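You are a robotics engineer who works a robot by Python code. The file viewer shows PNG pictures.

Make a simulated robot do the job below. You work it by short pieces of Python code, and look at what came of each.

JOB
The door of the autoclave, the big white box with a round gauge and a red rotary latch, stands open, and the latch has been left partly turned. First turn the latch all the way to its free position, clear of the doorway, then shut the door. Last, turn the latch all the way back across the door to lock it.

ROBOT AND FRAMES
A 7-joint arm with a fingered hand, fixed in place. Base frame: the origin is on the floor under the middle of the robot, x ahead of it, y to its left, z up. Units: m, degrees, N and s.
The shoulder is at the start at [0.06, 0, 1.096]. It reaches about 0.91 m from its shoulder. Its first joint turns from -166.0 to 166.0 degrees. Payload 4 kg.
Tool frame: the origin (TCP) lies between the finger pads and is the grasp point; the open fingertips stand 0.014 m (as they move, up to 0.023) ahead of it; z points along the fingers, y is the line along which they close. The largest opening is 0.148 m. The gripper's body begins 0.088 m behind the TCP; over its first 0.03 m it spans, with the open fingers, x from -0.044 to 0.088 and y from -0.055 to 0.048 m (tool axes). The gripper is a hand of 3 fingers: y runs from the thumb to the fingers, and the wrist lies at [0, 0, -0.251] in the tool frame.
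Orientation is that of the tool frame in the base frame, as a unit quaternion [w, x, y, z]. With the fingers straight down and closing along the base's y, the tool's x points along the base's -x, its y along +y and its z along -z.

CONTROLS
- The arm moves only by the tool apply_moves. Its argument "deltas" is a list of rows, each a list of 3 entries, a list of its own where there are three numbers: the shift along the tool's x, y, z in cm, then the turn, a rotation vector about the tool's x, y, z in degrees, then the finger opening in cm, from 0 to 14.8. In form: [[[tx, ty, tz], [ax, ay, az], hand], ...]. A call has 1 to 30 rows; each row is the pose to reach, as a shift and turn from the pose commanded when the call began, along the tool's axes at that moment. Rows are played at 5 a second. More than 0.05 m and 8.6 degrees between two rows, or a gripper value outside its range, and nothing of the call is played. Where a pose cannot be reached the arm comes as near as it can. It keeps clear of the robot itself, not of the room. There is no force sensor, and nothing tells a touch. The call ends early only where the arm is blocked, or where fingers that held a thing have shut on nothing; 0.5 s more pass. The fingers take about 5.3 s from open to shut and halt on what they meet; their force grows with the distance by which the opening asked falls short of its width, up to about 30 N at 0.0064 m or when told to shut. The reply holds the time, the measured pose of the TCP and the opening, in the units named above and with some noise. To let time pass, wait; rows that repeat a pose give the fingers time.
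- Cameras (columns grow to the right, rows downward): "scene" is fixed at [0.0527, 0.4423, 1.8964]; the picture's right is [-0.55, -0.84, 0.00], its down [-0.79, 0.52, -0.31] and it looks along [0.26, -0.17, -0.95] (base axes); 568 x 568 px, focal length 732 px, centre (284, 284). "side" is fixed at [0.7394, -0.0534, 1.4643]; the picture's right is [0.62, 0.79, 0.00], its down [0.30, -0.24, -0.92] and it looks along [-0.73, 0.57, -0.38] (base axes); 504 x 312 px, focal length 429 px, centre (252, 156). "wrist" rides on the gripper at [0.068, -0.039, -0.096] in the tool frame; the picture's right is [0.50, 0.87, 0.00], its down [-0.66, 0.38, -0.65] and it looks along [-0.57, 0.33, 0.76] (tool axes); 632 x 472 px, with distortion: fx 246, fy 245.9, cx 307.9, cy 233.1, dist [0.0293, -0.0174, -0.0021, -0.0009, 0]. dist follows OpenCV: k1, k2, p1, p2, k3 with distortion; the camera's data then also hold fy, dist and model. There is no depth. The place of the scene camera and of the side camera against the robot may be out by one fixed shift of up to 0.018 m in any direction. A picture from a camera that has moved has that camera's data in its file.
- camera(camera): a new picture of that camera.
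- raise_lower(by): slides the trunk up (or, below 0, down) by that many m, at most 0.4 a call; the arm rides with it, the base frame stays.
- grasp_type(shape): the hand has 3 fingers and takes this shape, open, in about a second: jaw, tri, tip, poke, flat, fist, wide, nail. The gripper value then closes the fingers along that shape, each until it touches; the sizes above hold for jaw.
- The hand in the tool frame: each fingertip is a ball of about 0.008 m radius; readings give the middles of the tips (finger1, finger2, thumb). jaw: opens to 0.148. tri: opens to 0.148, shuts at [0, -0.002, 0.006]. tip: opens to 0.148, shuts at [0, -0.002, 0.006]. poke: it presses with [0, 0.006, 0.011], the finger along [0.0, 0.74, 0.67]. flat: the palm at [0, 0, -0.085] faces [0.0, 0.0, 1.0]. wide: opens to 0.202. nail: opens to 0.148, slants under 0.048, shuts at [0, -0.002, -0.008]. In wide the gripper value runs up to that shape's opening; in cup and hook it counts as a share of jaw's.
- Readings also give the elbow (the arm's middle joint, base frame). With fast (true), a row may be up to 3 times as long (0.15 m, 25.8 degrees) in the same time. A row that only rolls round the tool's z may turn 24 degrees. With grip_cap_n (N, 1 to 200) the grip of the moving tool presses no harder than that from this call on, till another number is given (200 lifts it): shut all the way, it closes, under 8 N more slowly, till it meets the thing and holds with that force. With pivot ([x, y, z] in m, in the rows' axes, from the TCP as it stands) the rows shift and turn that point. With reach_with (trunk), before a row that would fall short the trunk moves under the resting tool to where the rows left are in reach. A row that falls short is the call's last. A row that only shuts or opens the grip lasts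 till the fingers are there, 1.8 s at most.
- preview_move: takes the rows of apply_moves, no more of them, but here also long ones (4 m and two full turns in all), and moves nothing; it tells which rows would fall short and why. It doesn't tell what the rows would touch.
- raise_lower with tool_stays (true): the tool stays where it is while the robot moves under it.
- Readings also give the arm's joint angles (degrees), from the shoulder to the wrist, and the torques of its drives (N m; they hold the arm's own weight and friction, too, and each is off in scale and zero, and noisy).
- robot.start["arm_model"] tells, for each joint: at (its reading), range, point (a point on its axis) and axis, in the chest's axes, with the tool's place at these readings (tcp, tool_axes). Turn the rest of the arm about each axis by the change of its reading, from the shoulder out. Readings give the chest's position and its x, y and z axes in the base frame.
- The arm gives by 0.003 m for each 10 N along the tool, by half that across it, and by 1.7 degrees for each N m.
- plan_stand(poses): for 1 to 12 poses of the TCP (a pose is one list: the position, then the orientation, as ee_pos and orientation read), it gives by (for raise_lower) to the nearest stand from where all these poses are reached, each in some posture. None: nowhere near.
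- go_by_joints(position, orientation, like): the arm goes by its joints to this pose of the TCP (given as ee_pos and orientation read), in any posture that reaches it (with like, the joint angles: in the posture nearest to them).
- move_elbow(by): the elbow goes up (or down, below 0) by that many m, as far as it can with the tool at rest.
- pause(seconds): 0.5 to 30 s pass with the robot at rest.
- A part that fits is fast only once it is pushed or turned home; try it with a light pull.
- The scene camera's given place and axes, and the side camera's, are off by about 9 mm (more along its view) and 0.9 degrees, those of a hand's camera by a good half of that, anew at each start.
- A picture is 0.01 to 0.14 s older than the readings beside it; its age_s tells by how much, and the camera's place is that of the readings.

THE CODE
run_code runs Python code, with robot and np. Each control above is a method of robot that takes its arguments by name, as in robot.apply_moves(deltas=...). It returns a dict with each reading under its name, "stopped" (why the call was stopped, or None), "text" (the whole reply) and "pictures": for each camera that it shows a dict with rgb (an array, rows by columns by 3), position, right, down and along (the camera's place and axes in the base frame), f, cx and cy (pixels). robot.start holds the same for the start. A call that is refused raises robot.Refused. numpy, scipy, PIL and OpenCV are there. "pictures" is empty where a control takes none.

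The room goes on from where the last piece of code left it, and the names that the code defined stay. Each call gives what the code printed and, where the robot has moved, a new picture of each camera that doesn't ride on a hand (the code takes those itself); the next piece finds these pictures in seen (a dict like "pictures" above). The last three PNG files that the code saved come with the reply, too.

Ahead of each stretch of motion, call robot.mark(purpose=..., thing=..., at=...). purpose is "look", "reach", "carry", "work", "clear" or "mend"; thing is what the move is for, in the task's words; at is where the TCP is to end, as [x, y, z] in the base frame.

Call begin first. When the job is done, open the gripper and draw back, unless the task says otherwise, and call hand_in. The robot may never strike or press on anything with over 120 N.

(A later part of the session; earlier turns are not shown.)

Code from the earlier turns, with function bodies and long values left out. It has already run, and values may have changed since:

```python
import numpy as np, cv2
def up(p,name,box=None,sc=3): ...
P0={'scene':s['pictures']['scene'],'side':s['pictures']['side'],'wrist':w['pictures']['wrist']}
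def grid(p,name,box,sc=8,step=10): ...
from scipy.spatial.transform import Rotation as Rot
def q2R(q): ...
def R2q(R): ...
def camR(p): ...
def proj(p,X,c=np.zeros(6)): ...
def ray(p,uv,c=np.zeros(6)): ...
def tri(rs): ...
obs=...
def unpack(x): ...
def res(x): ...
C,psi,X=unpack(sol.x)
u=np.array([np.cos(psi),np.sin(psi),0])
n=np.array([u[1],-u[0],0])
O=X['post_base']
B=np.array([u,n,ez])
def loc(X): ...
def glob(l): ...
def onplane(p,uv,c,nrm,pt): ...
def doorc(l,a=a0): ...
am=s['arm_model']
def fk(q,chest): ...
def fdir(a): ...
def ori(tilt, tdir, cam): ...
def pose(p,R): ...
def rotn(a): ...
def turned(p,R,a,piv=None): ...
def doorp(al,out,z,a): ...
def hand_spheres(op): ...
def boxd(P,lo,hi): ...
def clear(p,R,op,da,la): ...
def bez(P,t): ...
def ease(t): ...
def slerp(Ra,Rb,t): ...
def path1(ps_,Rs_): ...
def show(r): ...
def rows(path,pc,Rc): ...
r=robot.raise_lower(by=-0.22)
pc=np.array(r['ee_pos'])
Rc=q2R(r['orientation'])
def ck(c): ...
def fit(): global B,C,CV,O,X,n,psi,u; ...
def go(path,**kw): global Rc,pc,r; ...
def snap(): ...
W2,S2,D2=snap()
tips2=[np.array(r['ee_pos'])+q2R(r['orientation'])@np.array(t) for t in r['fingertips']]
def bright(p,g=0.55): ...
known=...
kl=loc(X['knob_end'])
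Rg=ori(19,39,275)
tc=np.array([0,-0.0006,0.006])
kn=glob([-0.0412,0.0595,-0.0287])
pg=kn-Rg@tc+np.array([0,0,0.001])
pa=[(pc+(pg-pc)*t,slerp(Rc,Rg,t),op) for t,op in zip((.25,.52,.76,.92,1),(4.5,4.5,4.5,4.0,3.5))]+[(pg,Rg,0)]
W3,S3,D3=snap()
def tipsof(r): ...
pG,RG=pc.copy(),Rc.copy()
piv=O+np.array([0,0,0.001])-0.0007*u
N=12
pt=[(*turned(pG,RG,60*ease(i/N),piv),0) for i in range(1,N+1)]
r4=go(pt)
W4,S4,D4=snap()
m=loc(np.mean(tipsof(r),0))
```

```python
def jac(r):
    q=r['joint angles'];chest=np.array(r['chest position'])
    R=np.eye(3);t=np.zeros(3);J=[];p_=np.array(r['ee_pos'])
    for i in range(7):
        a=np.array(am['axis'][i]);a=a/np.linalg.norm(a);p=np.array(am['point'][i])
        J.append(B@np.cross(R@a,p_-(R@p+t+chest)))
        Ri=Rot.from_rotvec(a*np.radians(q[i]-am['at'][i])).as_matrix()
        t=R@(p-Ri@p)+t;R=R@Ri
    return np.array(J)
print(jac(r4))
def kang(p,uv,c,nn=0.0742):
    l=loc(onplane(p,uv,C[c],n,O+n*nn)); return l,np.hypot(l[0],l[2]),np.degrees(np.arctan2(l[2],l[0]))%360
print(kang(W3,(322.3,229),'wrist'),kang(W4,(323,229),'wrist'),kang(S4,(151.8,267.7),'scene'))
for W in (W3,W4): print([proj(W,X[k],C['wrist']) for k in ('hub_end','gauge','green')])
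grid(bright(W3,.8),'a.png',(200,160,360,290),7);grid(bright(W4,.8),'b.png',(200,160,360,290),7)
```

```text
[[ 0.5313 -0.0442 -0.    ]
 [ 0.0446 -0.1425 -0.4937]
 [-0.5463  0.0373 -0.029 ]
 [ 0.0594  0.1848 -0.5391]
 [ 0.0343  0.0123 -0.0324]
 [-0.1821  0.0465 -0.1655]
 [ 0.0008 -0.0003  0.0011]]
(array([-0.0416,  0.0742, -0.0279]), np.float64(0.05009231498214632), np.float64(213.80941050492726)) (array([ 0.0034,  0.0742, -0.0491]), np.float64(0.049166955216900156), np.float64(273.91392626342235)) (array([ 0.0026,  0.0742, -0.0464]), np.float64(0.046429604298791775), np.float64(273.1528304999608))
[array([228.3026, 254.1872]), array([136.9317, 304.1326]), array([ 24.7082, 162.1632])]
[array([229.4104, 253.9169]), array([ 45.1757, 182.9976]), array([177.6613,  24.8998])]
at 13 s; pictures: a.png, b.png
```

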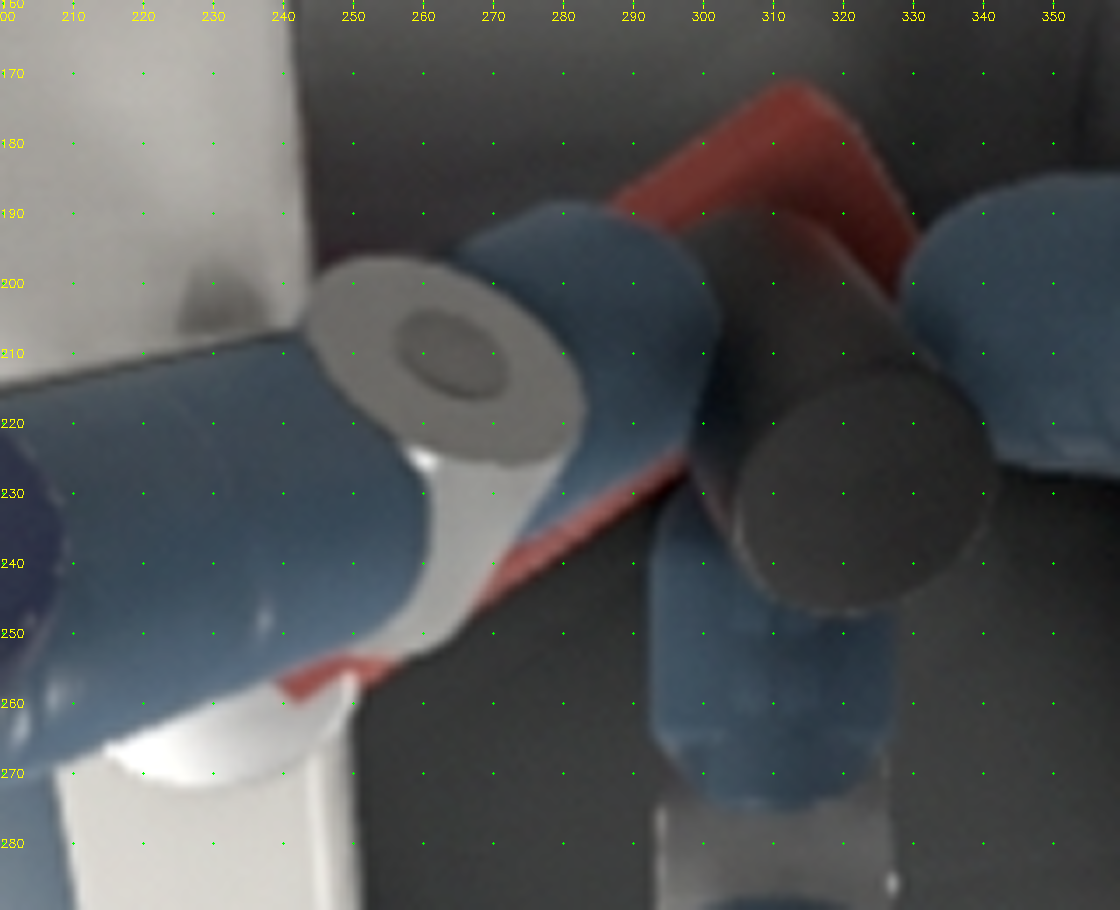

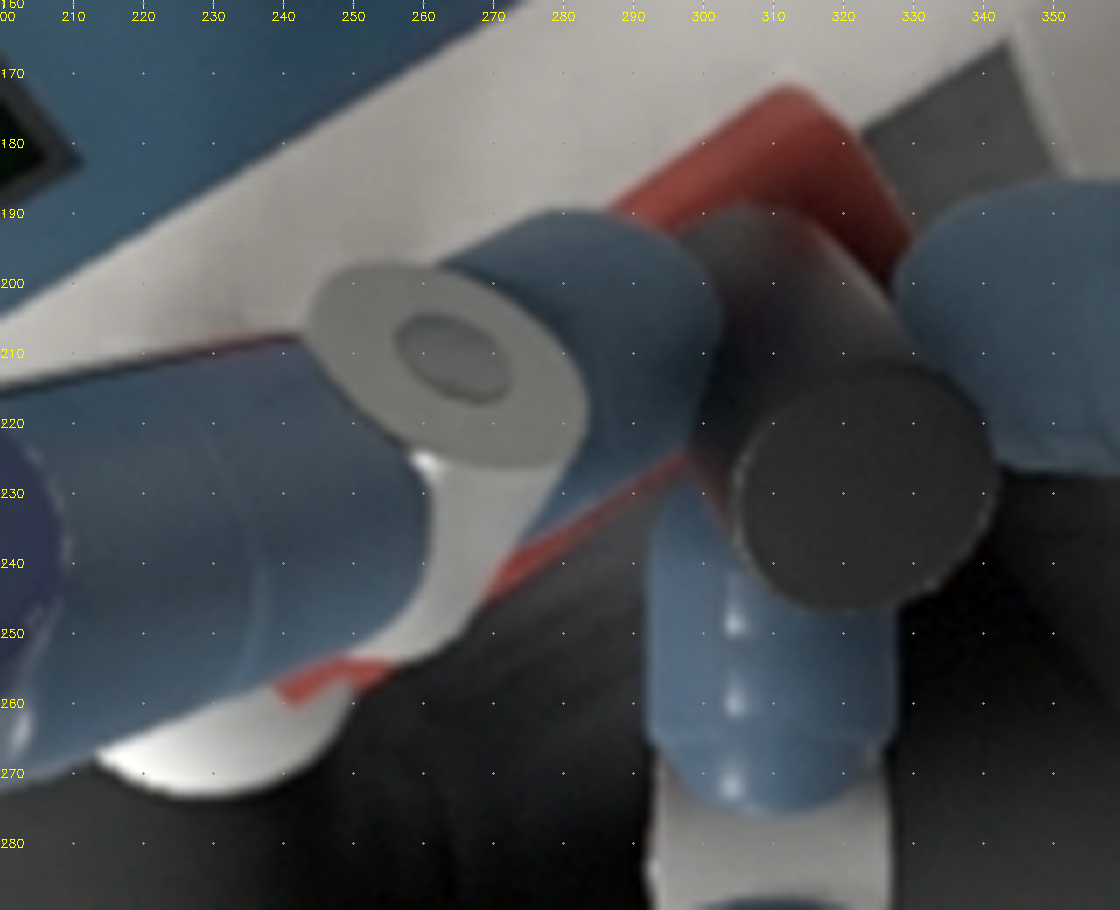

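```python
kG=pG+RG@tc
def crank(a,roll):
    k=piv+rotn(a)@(kG-piv); R=rotn(roll)@RG; return k-R@tc,R
pt=[(*crank(a,60),0) for a in (63,66,68)]
robot.mark(purpose='work',thing='red rotary latch',at=pt[-1][0].round(4).tolist())
r5=go(pt)
W5,S5,D5=snap()
m=loc(np.mean(tipsof(r),0)); print(m,np.degrees(np.arctan2(m[2],m[0]))%360)
grid(bright(W5,.8),'a.png',(200,160,360,290),7);grid(S5,'b.png',(70,200,220,320),8);grid(D5,'c.png',(300,210,420,312),9)
```

```text
t 14.3 stopped None loc [ 0.0086  0.0639 -0.0448] op 0.0174
 q [-21.6, -8.9, 29.3, 123.7, 46.3, -9.7, -164.5] tau [2.95, -1.39, -5.21, -5.3, 0.27, -0.46, -0.01] elbow [0.0339, 0.0098, 1.2127] chest [0.0001, 0.0002, 0.8761]
 tips [[0.0165, 0.0077, 0.004], [-0.0094, 0.0061, 0.0044], [-0.0004, -0.0123, 0.0048]]
 err mm (u,n,z) [-1.3723 -1.3506  0.9359] rot [ 0.0999 -0.3437 -0.0856]
[ 0.0096  0.0605 -0.0482] 281.3184228097983
at 14 s; pictures: scene, side, a.png, b.png, c.png
```

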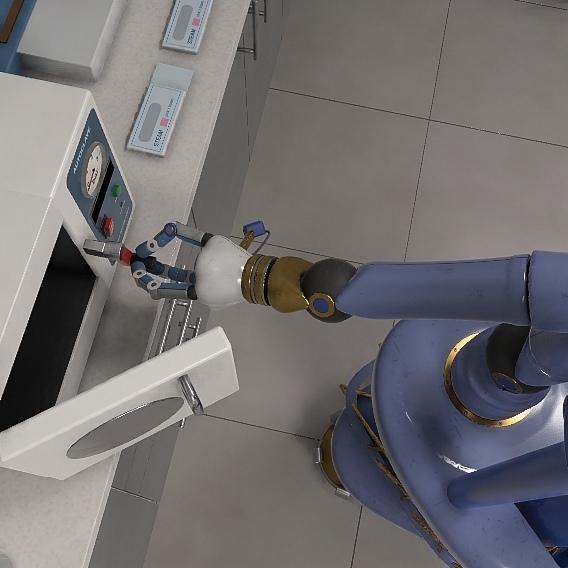

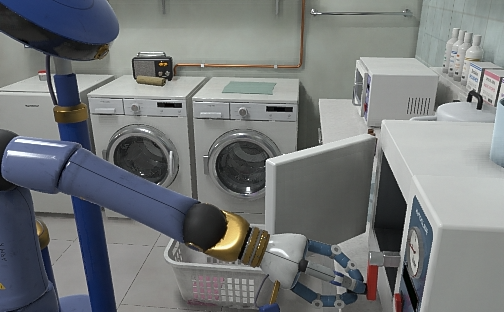

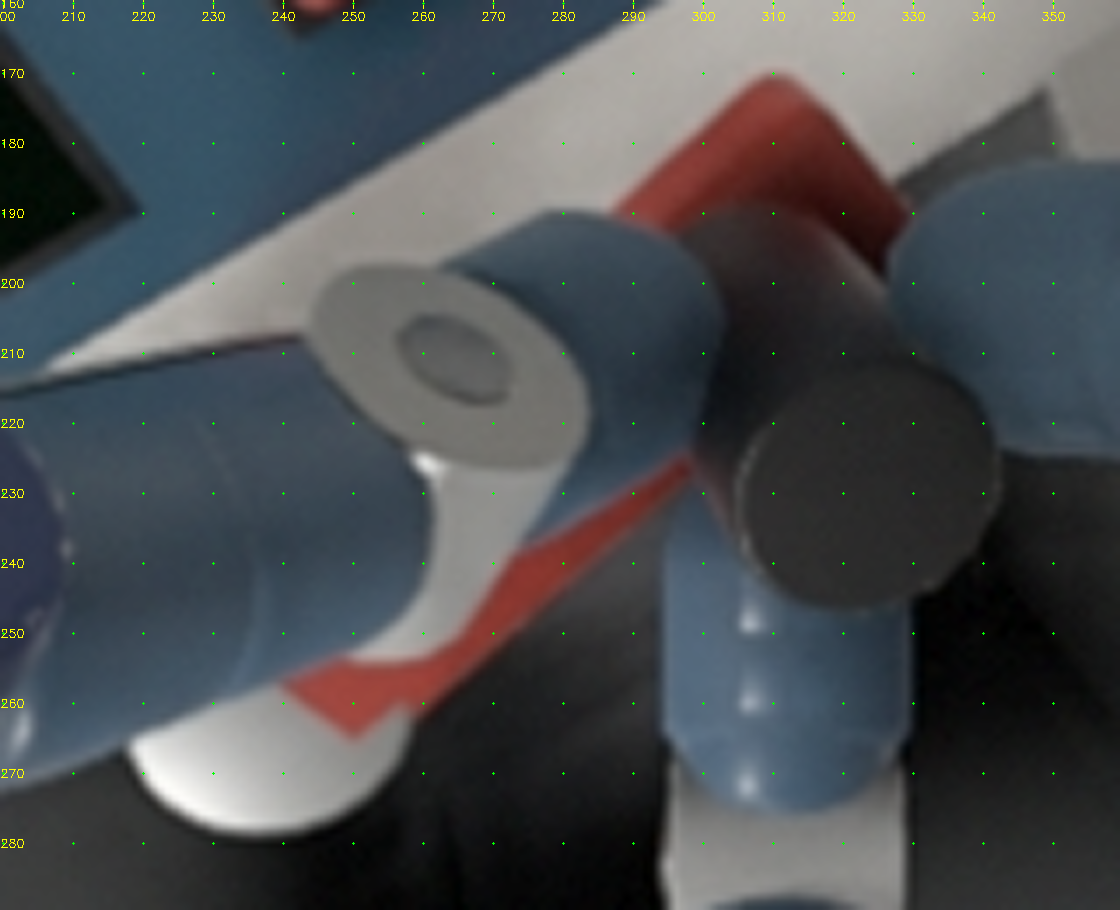

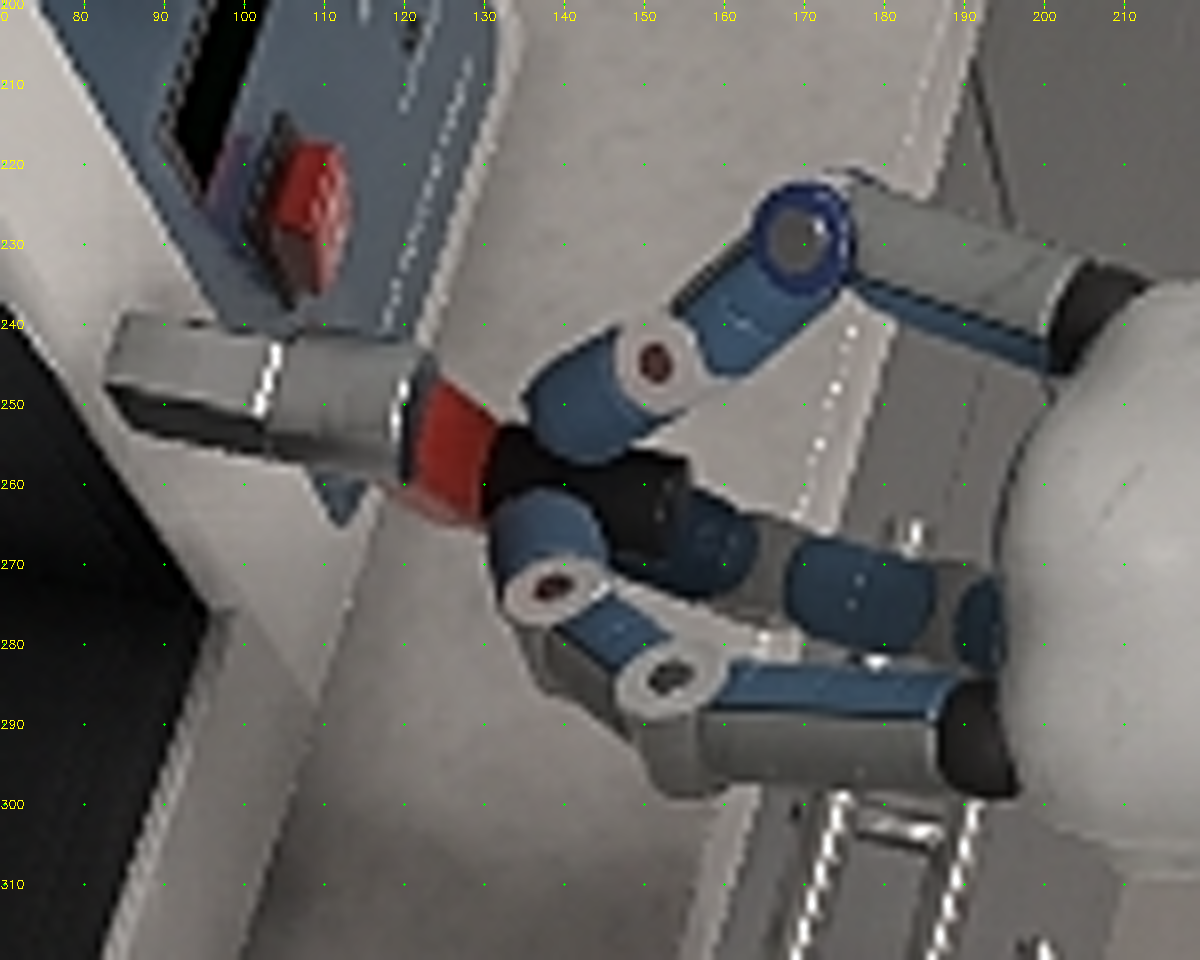

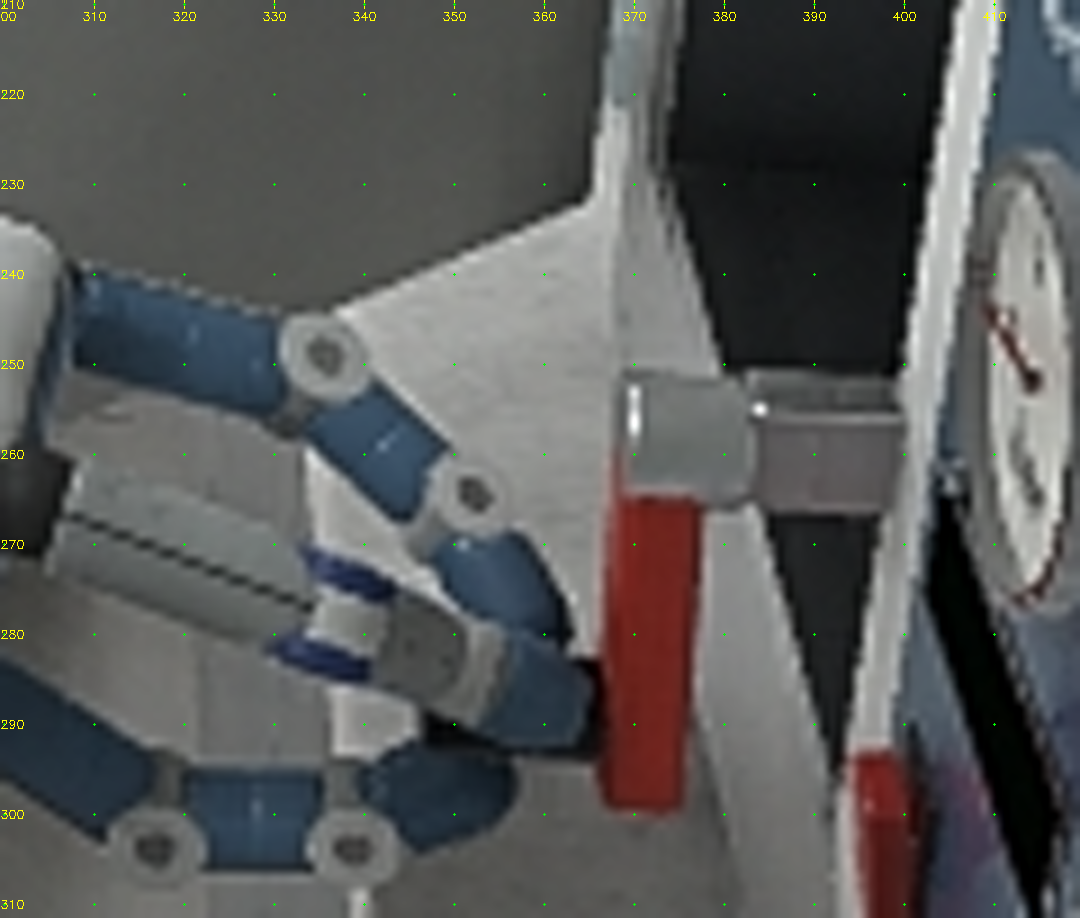

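```python
def crank2(a,R):
    k=piv+rotn(a)@(kG-piv); return k-R@tc,R
pt=[(*crank2(68+10*t,ori(19,99-6*t,335+13*t)),0) for t in (.35,.7,1)]
print(robot.preview_move(deltas=rows(pt,pc,Rc))['text'])
robot.mark(purpose='work',thing='red rotary latch',at=pt[-1][0].round(4).tolist())
r6=go(pt)
W6,S6,D6=snap()
m=loc(np.mean(tipsof(r),0)); print(m,np.degrees(np.arctan2(m[2],m[0]))%360)
grid(bright(W6,.8),'a.png',(200,160,360,290),7);grid(S6,'b.png',(70,200,220,320),8);grid(D6,'c.png',(300,210,420,312),9)
```

```text
every row is in reach
fingertips at the last pose, as now bent (base frame): [[0.422, 0.385, 1.01], [0.415, 0.403, 1.026], [0.431, 0.39, 1.035]]
t 15.3 stopped None loc [ 0.0151  0.0649 -0.044 ] op 0.0174
 q [-22.7, -9.3, 25.5, 123.7, 23.6, -6.7, -156.7] tau [3.92, -2.17, -6.32, -8.19, 0.2, -0.69, -0.07] elbow [0.0324, 0.0075, 1.213] chest [0.0, 0.0003, 0.8762]
 tips [[0.0157, 0.0101, 0.0035], [-0.0104, 0.0057, 0.0063], [0.0002, -0.0119, 0.0036]]
 err mm (u,n,z) [-3.3682 -0.4596 -0.9128] rot [ 0.1616 -0.117  -0.2766]
[ 0.0157  0.0613 -0.0475] 288.2484209803457
at 15 s; pictures: scene, side, a.png, b.png, c.png
```

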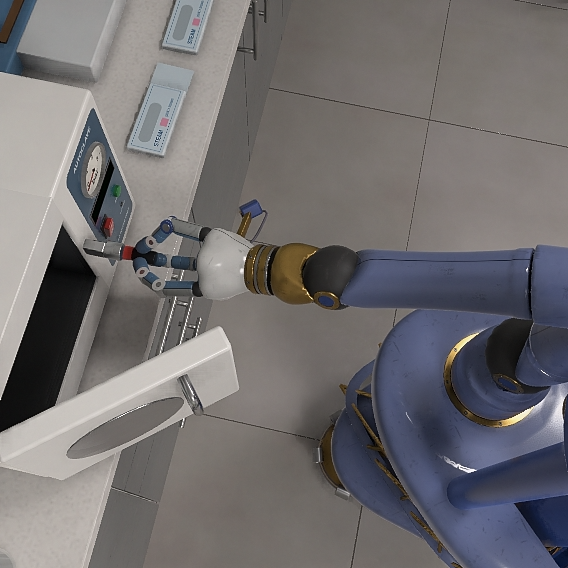

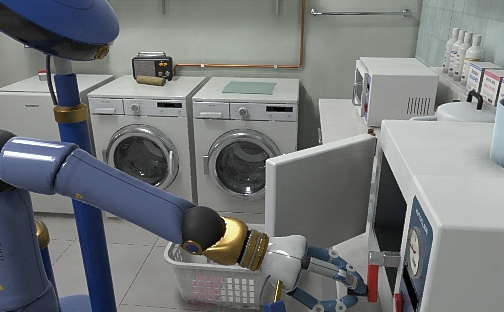

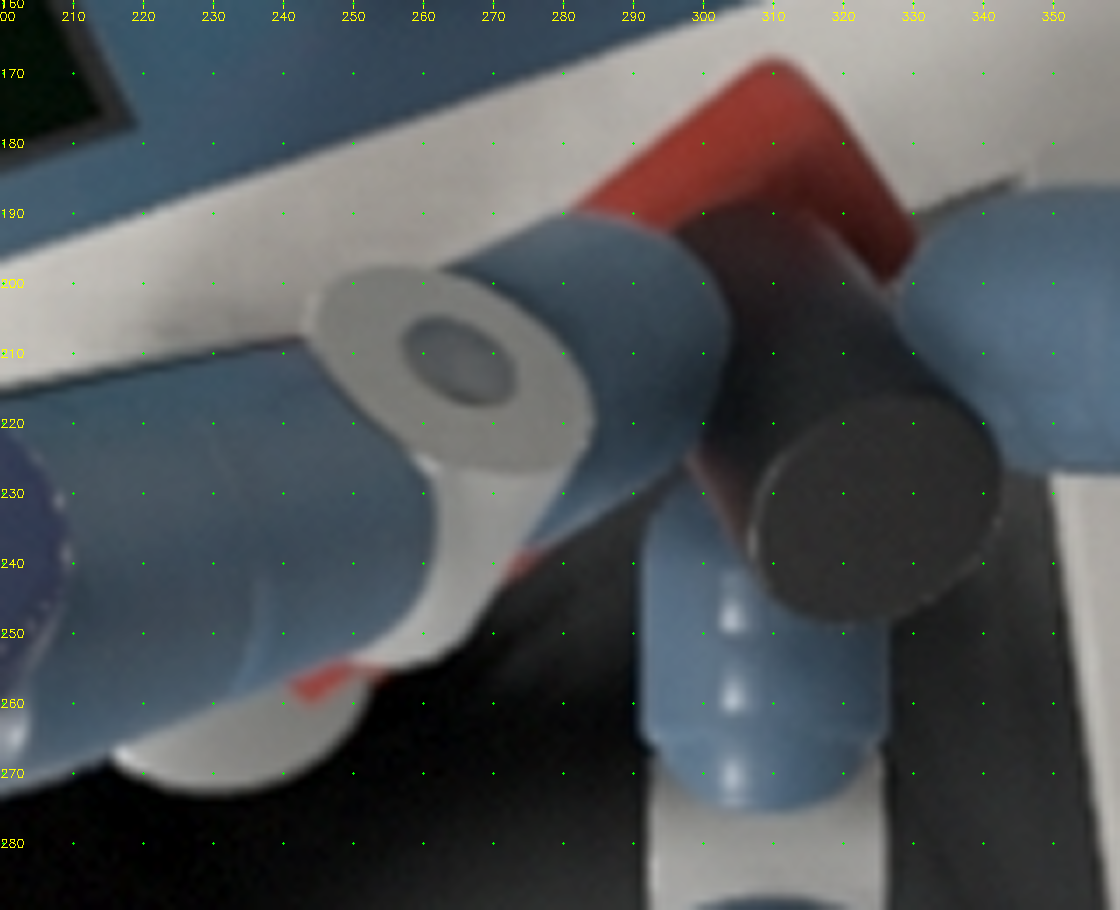

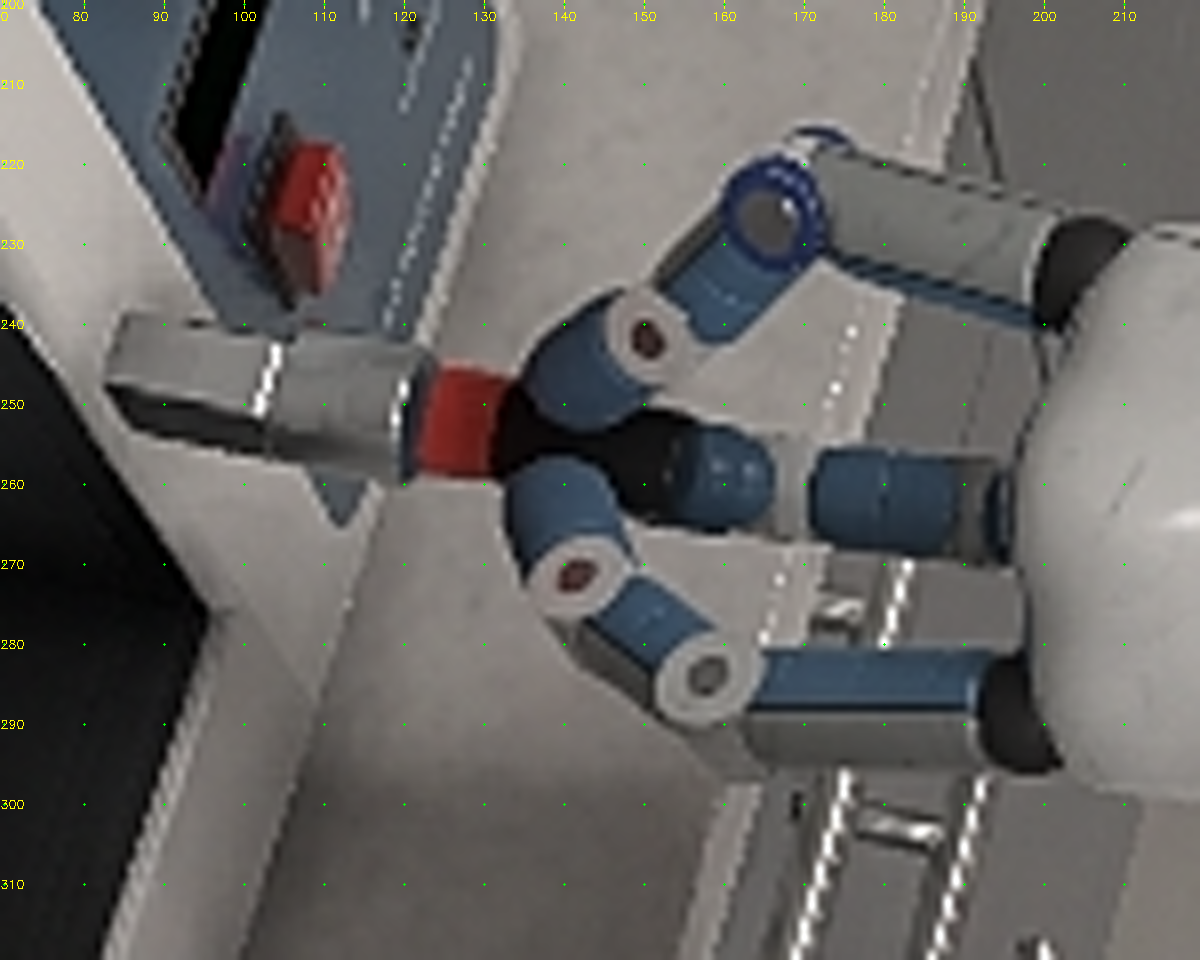

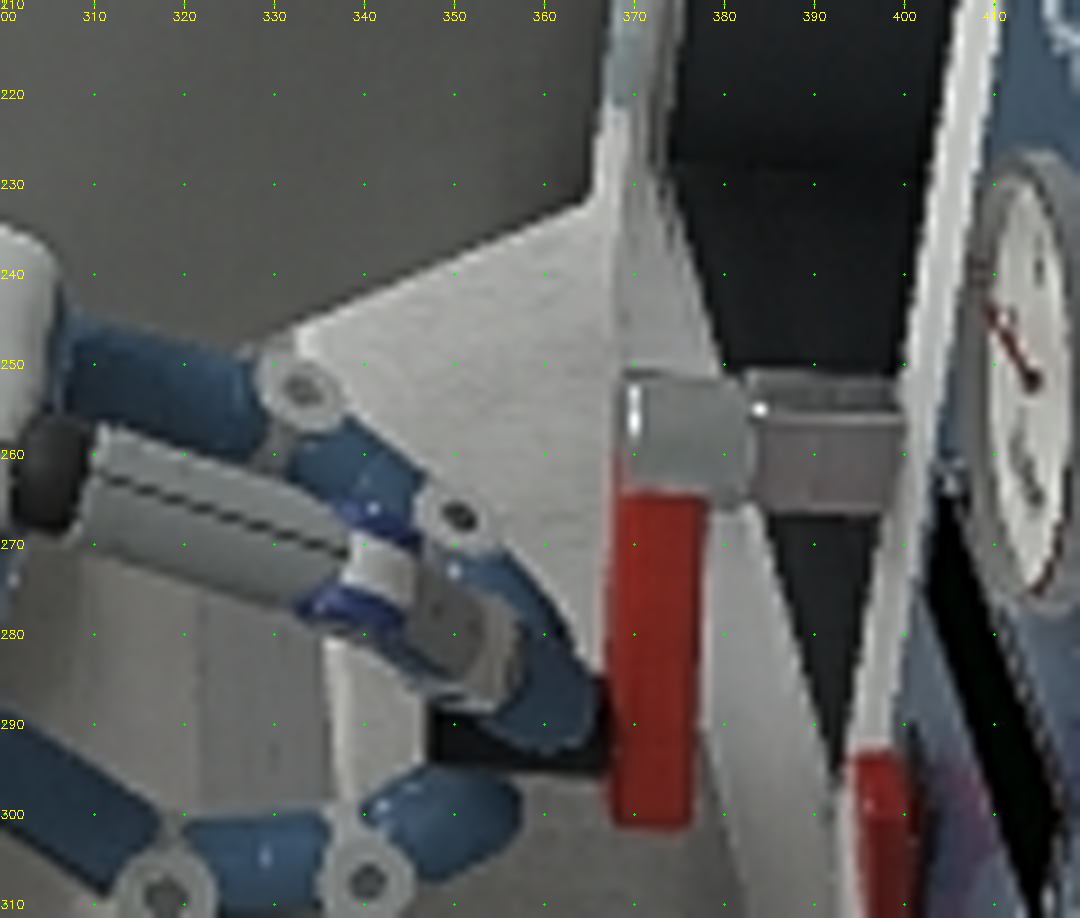

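```python
pt=[(*crank2(78+7*t,ori(19,93-2*t,348+7*t)),0) for t in (.4,.75,1)]
robot.mark(purpose='work',thing='red rotary latch',at=pt[-1][0].round(4).tolist())
r7=go(pt)
W7,S7,D7=snap()
m=loc(np.mean(tipsof(r),0)); print(m,np.degrees(np.arctan2(m[2],m[0]))%360)
grid(bright(W7,.8),'a.png',(200,160,360,290),7);grid(S7,'b.png',(70,200,220,320),8);grid(D7,'c.png',(300,210,420,312),9)
```

```text
t 16.3 stopped None loc [ 0.0171  0.0648 -0.0431] op 0.0165
 q [-28.4, -9.1, 19.3, 123.8, 15.7, -6.6, -156.8] tau [8.08, -4.16, -10.19, -11.07, 0.27, -1.71, -0.05] elbow [0.0368, 0.0014, 1.2132] chest [-0.0015, 0.0021, 0.8745]
 tips [[0.0154, 0.0087, 0.0036], [-0.0113, 0.0058, 0.0062], [0.0001, -0.0114, 0.0035]]
 err mm (u,n,z) [-6.9231 -0.4937 -2.7077] rot [ 0.0656 -0.3034 -0.1222]
[ 0.0176  0.0612 -0.0461] 290.94100967142526
at 16 s; pictures: scene, side, a.png, b.png, c.png
```

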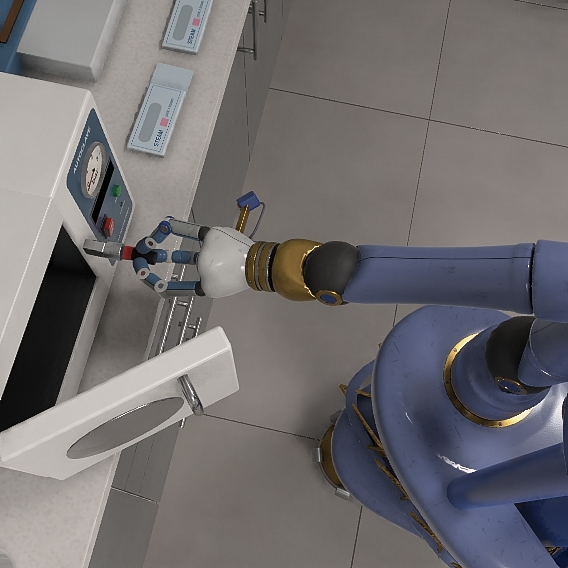

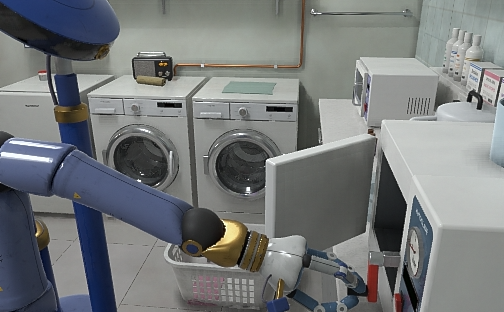

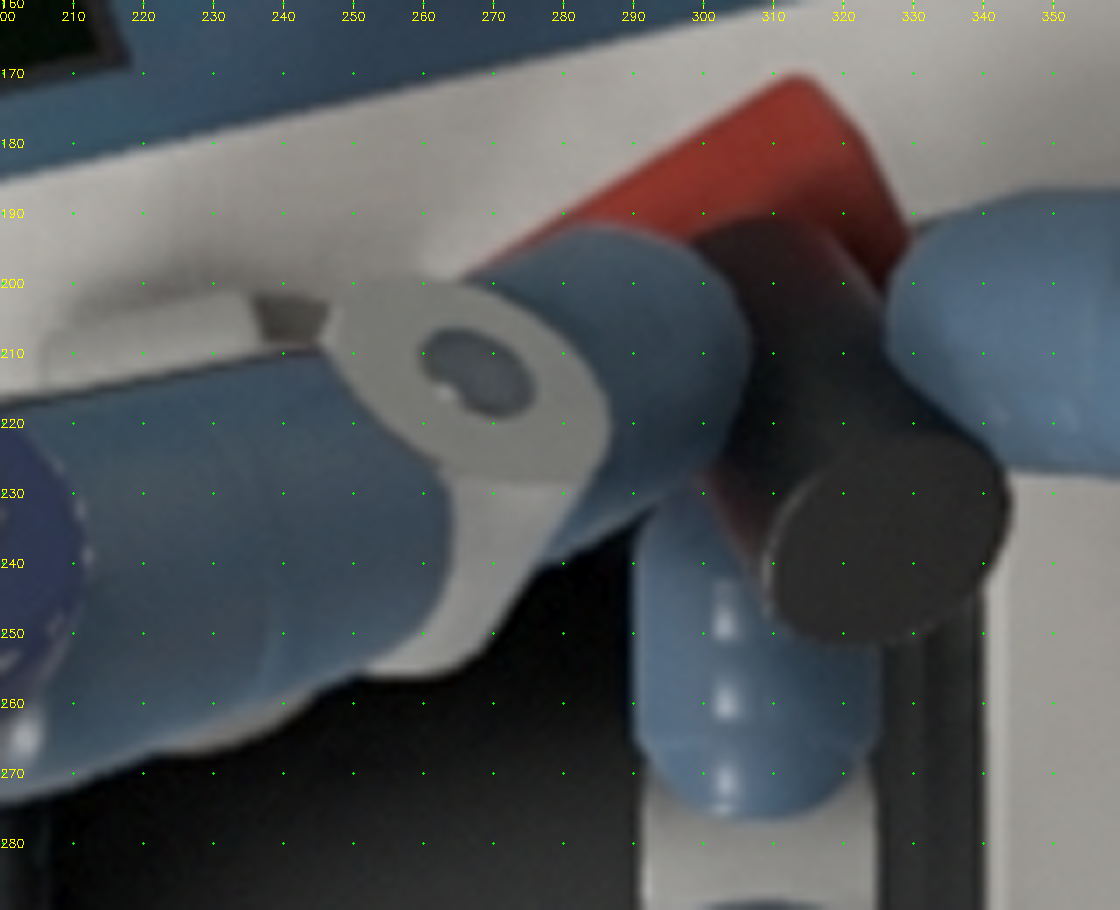

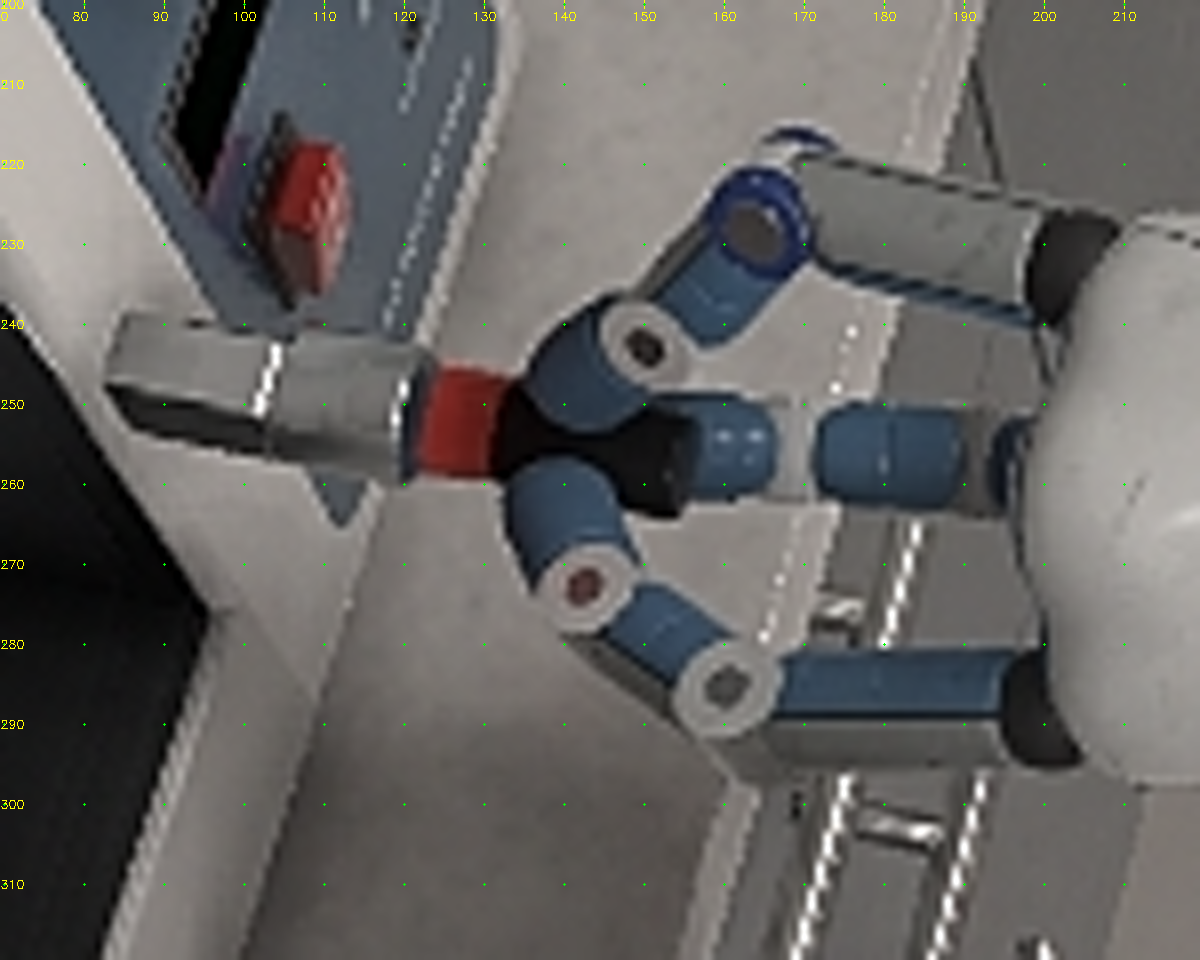

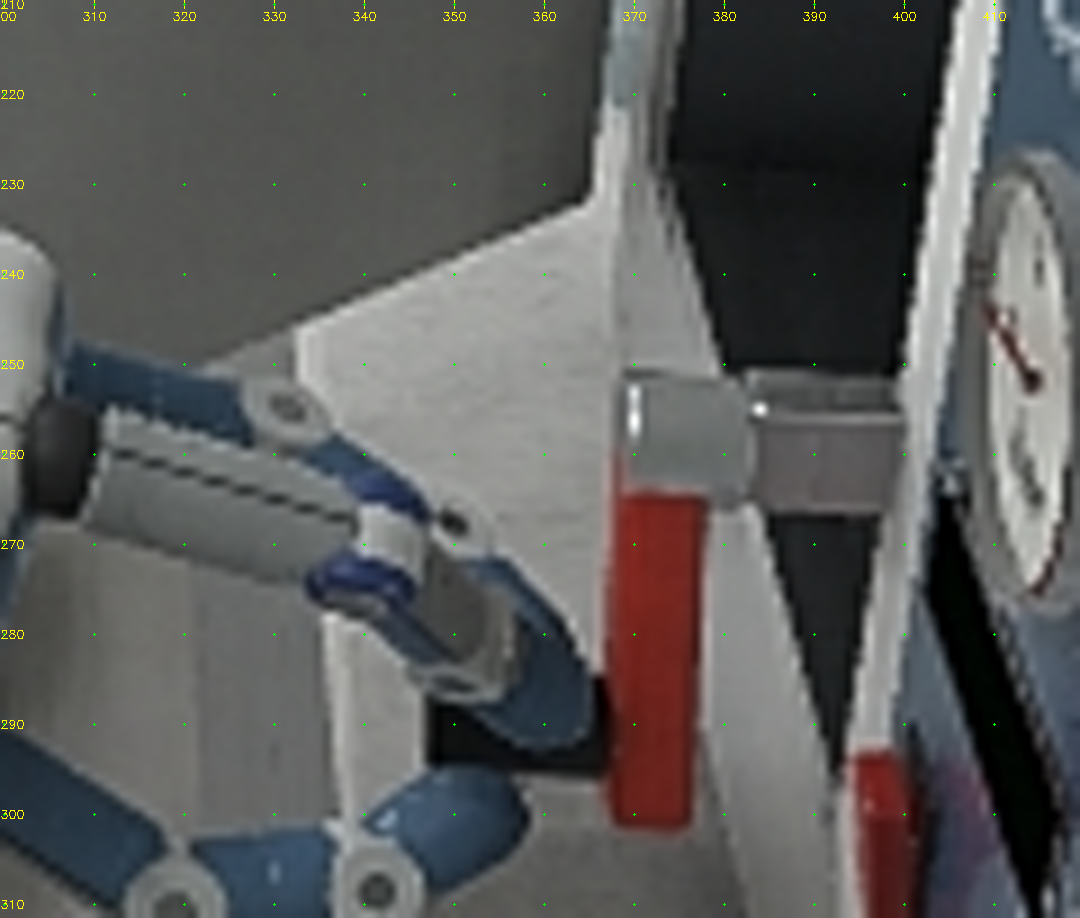

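```python
from scipy.interpolate import CubicSpline
def hand_spheres(op):
    f=np.clip(op/0.148,0,1); S=[]
    prof=[(0.037,-0.088),(0.048+0.021*f,-0.034-0.01*f),(0.026+0.053*f,-0.008-0.004*f),(0.008+0.074*f,0.006)]
    for a in (30,150,270):
        d=np.array([np.cos(np.radians(a)),np.sin(np.radians(a)),0])
        for j,((r0,z0),(r1,z1)) in enumerate(zip(prof[:-1],prof[1:])):
            for t in (0,.33,.66): S.append([*(d*(r0+(r1-r0)*t)+[0,0,z0+(z1-z0)*t]),0.011 if t==0 else 0.0085])
        S.append([*(d*prof[-1][0]+[0,0,prof[-1][1]]),0.008])
    for a in range(0,360,30):
        for z in (-0.1,-0.125): S.append([.034*np.cos(np.radians(a)),.034*np.sin(np.radians(a)),z,0.017])
    for z in (-0.15,-0.18,-0.21): S.append([0,0,z,0.034])
    S.append([0,0,-0.251,0.045]); S.append([.07,-.04,-.1,0.022]); S.append([.05,-.03,-.115,0.015])
    return np.array(S)
H=np.array([-0.2605,0.0165])
Rrel=Rc.copy(); prel=crank2(76,Rrel)[0]
zd=-0.035
def spline_path(wp,N,easef=lambda t:t):
    wp=np.array(wp,float); d=np.r_[0,np.cumsum(np.linalg.norm(np.diff(wp[:,:3],axis=0),axis=1)**0.75)]; d/=d[-1]
    from scipy.interpolate import PchipInterpolator
    cs=CubicSpline(d,wp[:,:3],bc_type='natural'); co=PchipInterpolator(d,wp[:,3:]); out=[]
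    for i in range(1,N+1):
        t=easef(i/N); o=co(t); out.append((glob(cs(t)),ori(*o[:3]),o[3]))
    return out
l0=loc(prel)
wp=[[*l0,19,91,355,4.0],[*(l0+[0,.04,.012]),21,90,355,4.0],[-0.015,0.19,-0.03,29,90,355,2.6],[-0.08,0.248,zd,32,95,355,1.5],[-0.135,0.243,zd,32,105,355,1.5],[*doorp(.21,.05,zd,50),32,112,355,1.5]]
around=[(prel,Rrel,2.2),(prel,Rrel,4.0)]+spline_path(wp,17)
def report(path,da,la):
    for i,(p,R,op) in enumerate(path):
        wr=p-.251*R[:,2]
        print(loc(p),round(float(op),1),'sh',round(np.linalg.norm(wr-[.06,0,.876]),3),'pole',round(np.linalg.norm(wr[:2]-[-.058,.153]),3),clear(p,R,op/100,da[i] if np.ndim(da) else da,la[i] if np.ndim(la) else la))
report(around,50,290)
def pushpose(a,press=0.0):
    t=np.clip((50-a)/50,0,1); R=ori(32-12*t,112-17*t,355-5*t)
    p=glob(doorp(.21-.005*t,.04,zd,a)); S=hand_spheres(0.015)
    L=(S[:,:3]@R.T+p-O)@B.T; D=np.array([doorc(l,np.radians(a)) for l in L])
    ok=D[:,0]<0.25; gap=(D[ok,1]-S[ok,3]).min()-0.013
    return glob(doorp(.21-.005*t,.04-gap-press,zd,a)),R,1.5
angs=[52,50,48,45.5,42.5,39,35.5,32,28.5,25,21.5,18,14.5,11.5,8.5,6,4,2.4,1.2,0.3,-0.4,-0.8]
push=[pushpose(a) for a in angs]
print();report(push,np.clip(angs,0,50),290)
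print(robot.preview_move(deltas=rows(around+push[1::2],pc,Rc))['text'])
```

```text
[ 0.017   0.0653 -0.0438] 2.2 sh 0.376 pole 0.315 {'door': 58, 'handle': 106, 'box': 37, 'counter': 72, 'lever': 3, 'knob': 0}
[ 0.017   0.0653 -0.0438] 4.0 sh 0.376 pole 0.315 {'door': 58, 'handle': 106, 'box': 34, 'counter': 67, 'lever': 7, 'knob': 9}
[ 0.0179  0.0808 -0.0383] 4.0 sh 0.37 pole 0.304 {'door': 58, 'handle': 107, 'box': 49, 'counter': 76, 'lever': 19, 'knob': 8}
[ 0.0177  0.0968 -0.0336] 4.0 sh 0.365 pole 0.292 {'door': 58, 'handle': 106, 'box': 65, 'counter': 86, 'lever': 33, 'knob': 20}
[ 0.0156  0.1142 -0.0303] 4.0 sh 0.36 pole 0.278 {'door': 56, 'handle': 98, 'box': 82, 'counter': 97, 'lever': 49, 'knob': 32}
[ 0.011   0.1329 -0.0287] 3.7 sh 0.356 pole 0.263 {'door': 48, 'handle': 91, 'box': 101, 'counter': 108, 'lever': 66, 'knob': 45}
[ 0.0042  0.1523 -0.0284] 3.3 sh 0.354 pole 0.246 {'door': 34, 'handle': 86, 'box': 120, 'counter': 121, 'lever': 84, 'knob': 61}
[-0.0047  0.1717 -0.0289] 2.9 sh 0.351 pole 0.228 {'door': 24, 'handle': 84, 'box': 140, 'counter': 135, 'lever': 104, 'knob': 79}
[-0.0154  0.1906 -0.03  ] 2.6 sh 0.348 pole 0.209 {'door': 21, 'handle': 85, 'box': 159, 'counter': 149, 'lever': 123, 'knob': 99}
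[-0.0278  0.2083 -0.0314] 2.3 sh 0.344 pole 0.189 {'door': 22, 'handle': 89, 'box': 177, 'counter': 162, 'lever': 142, 'knob': 118}
[-0.0417  0.224  -0.0327] 1.9 sh 0.343 pole 0.168 {'door': 24, 'handle': 91, 'box': 194, 'counter': 174, 'lever': 160, 'knob': 137}
[-0.0573  0.2369 -0.0339] 1.7 sh 0.345 pole 0.148 {'door': 24, 'handle': 91, 'box': 207, 'counter': 185, 'lever': 176, 'knob': 154}
[-0.0744  0.246  -0.0348] 1.5 sh 0.349 pole 0.13 {'door': 24, 'handle': 88, 'box': 217, 'counter': 192, 'lever': 189, 'knob': 170}
[-0.0929  0.2508 -0.0352] 1.5 sh 0.356 pole 0.116 {'door': 21, 'handle': 84, 'box': 222, 'counter': 195, 'lever': 199, 'knob': 182}
[-0.1117  0.2508 -0.0352] 1.5 sh 0.367 pole 0.11 {'door': 19, 'handle': 78, 'box': 222, 'counter': 195, 'lever': 206, 'knob': 192}
[-0.129   0.2461 -0.0351] 1.5 sh 0.381 pole 0.115 {'door': 14, 'handle': 70, 'box': 218, 'counter': 190, 'lever': 209, 'knob': 199}
[-0.1431  0.2369 -0.0349] 1.5 sh 0.395 pole 0.128 {'door': 13, 'handle': 60, 'box': 209, 'counter': 183, 'lever': 209, 'knob': 201}
[-0.1542  0.2241 -0.0349] 1.5 sh 0.408 pole 0.146 {'door': 13, 'handle': 47, 'box': 196, 'counter': 172, 'lever': 205, 'knob': 200}
[-0.1638  0.2095 -0.035 ] 1.5 sh 0.422 pole 0.165 {'door': 12, 'handle': 32, 'box': 182, 'counter': 161, 'lever': 200, 'knob': 197}

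[-0.1618  0.2059 -0.035 ] 1.5 sh 0.422 pole 0.168 {'door': 8, 'handle': 31, 'box': 178, 'counter': 159, 'lever': 196, 'knob': 194}
[-0.155   0.2021 -0.035 ] 1.5 sh 0.42 pole 0.169 {'door': 0, 'handle': 32, 'box': 175, 'counter': 156, 'lever': 188, 'knob': 186}
[-0.1485  0.198  -0.035 ] 1.5 sh 0.415 pole 0.169 {'door': 0, 'handle': 33, 'box': 170, 'counter': 153, 'lever': 181, 'knob': 179}
[-0.1406  0.1925 -0.035 ] 1.5 sh 0.41 pole 0.17 {'door': 0, 'handle': 33, 'box': 165, 'counter': 149, 'lever': 172, 'knob': 169}
[-0.1314  0.1853 -0.035 ] 1.5 sh 0.405 pole 0.173 {'door': 0, 'handle': 34, 'box': 158, 'counter': 143, 'lever': 161, 'knob': 158}
[-0.1212  0.1764 -0.035 ] 1.5 sh 0.399 pole 0.179 {'door': 0, 'handle': 35, 'box': 149, 'counter': 137, 'lever': 147, 'knob': 144}
[-0.1115  0.1667 -0.035 ] 1.5 sh 0.395 pole 0.186 {'door': 0, 'handle': 35, 'box': 139, 'counter': 130, 'lever': 134, 'knob': 131}
[-0.1024  0.1564 -0.035 ] 1.5 sh 0.392 pole 0.195 {'door': 0, 'handle': 36, 'box': 129, 'counter': 123, 'lever': 121, 'knob': 118}
[-0.0943  0.1459 -0.035 ] 1.5 sh 0.391 pole 0.205 {'door': 0, 'handle': 36, 'box': 118, 'counter': 117, 'lever': 107, 'knob': 105}
[-0.0869  0.1351 -0.035 ] 1.5 sh 0.39 pole 0.215 {'door': 0, 'handle': 36, 'box': 107, 'counter': 111, 'lever': 94, 'knob': 93}
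[-0.0801  0.1238 -0.035 ] 1.5 sh 0.39 pole 0.226 {'door': 0, 'handle': 37, 'box': 96, 'counter': 105, 'lever': 82, 'knob': 82}
[-0.0741  0.1121 -0.035 ] 1.5 sh 0.392 pole 0.238 {'door': 0, 'handle': 37, 'box': 84, 'counter': 99, 'lever': 69, 'knob': 71}
[-0.0689  0.1    -0.035 ] 1.5 sh 0.394 pole 0.25 {'door': 0, 'handle': 36, 'box': 72, 'counter': 93, 'lever': 56, 'knob': 62}
[-0.0649  0.0894 -0.035 ] 1.5 sh 0.397 pole 0.261 {'door': 0, 'handle': 36, 'box': 62, 'counter': 89, 'lever': 46, 'knob': 56}
[-0.0616  0.0785 -0.035 ] 1.5 sh 0.4 pole 0.272 {'door': 0, 'handle': 36, 'box': 51, 'counter': 85, 'lever': 36, 'knob': 51}
[-0.0593  0.0693 -0.035 ] 1.5 sh 0.404 pole 0.281 {'door': 0, 'handle': 36, 'box': 42, 'counter': 83, 'lever': 28, 'knob': 49}
[-0.0578  0.0619 -0.035 ] 1.5 sh 0.406 pole 0.288 {'door': 0, 'handle': 35, 'box': 34, 'counter': 82, 'lever': 23, 'knob': 47}
[-0.0567  0.0559 -0.035 ] 1.5 sh 0.409 pole 0.294 {'door': 0, 'handle': 35, 'box': 28, 'counter': 80, 'lever': 20, 'knob': 45}
[-0.0561  0.0514 -0.035 ] 1.5 sh 0.411 pole 0.298 {'door': 0, 'handle': 35, 'box': 24, 'counter': 78, 'lever': 17, 'knob': 45}
[-0.0556  0.048  -0.035 ] 1.5 sh 0.413 pole 0.301 {'door': 0, 'handle': 35, 'box': 21, 'counter': 77, 'lever': 14, 'knob': 44}
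[-0.0553  0.0454 -0.035 ] 1.5 sh 0.414 pole 0.304 {'door': -2, 'handle': 35, 'box': 18, 'counter': 77, 'lever': 12, 'knob': 44}
[-0.0551  0.0439 -0.035 ] 1.5 sh 0.415 pole 0.305 {'door': -3, 'handle': 35, 'box': 16, 'counter': 76, 'lever': 11, 'knob': 44}
every row is in reach
fingertips at the last pose, as now bent (base frame): [[0.385, 0.453, 1.018], [0.379, 0.473, 1.036], [0.393, 0.458, 1.042]]
at 16 s; pictures: scene, side
```

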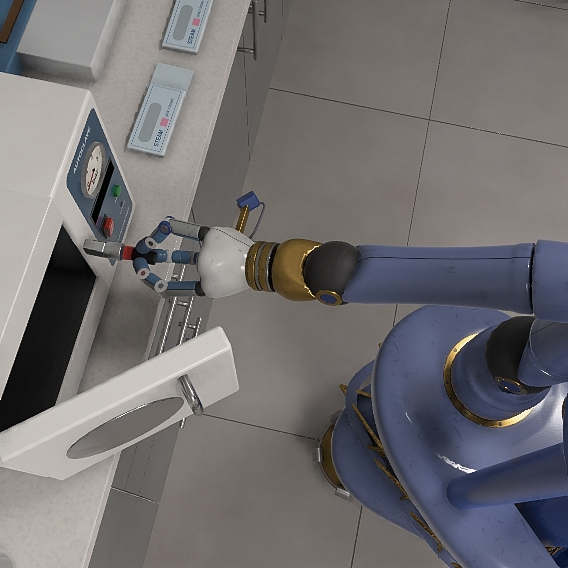

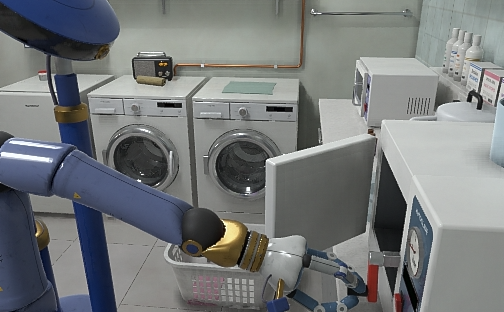

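```python
robot.mark(purpose='clear',thing='red rotary latch',at=prel.round(4).tolist())
r8=go(around[:2])
assert not r8['stopped'] and r8['opening']>0.033
robot.mark(purpose='reach',thing='autoclave door',at=around[-1][0].round(4).tolist())
r9=go(around[2:])
W9,S9,D9=snap()
up(W9,'a.png',None,2);grid(S9,'b.png',(70,200,330,460),4)
print(robot.preview_move(deltas=rows(push,pc,Rc))['text'])
```

```text
t 17.9 stopped None loc [ 0.0174  0.0665 -0.0463] op 0.0405
 q [-19.3, -9.6, 28.0, 124.0, 10.4, -6.3, -150.3] tau [0.05, -3.46, -2.26, -11.37, 0.01, -1.17, -0.06] elbow [0.0283, 0.0063, 1.2124] chest [0.0, -0.0004, 0.8765]
 tips [[0.0244, 0.014, 0.0058], [-0.0249, 0.0142, 0.0055], [-0.0004, -0.0277, 0.0057]]
 err mm (u,n,z) [ 0.4534  1.1301 -2.5148] rot [0.0205 0.225  0.0001]
t 23.4 stopped None loc [-0.1646  0.2097 -0.0358] op 0.0155
 q [-68.3, -8.8, 28.9, 113.9, -60.5, 60.2, -55.9] tau [-0.15, -3.87, -2.42, -10.81, -0.62, -0.25, -0.08] elbow [0.0348, -0.0115, 1.2171] chest [-0.0001, -0.0005, 0.8762]
 tips [[0.0143, 0.0079, 0.0063], [-0.0139, 0.0078, 0.0066], [0.0001, -0.0168, 0.0059]]
 err mm (u,n,z) [-0.8095  0.174  -0.7669] rot [0.095  0.1532 0.0661]
every row is in reach
fingertips at the last pose, as now bent (base frame): [[0.387, 0.455, 1.019], [0.377, 0.475, 1.036], [0.397, 0.458, 1.045]]
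at 23 s; pictures: scene, side, a.png, b.png
```

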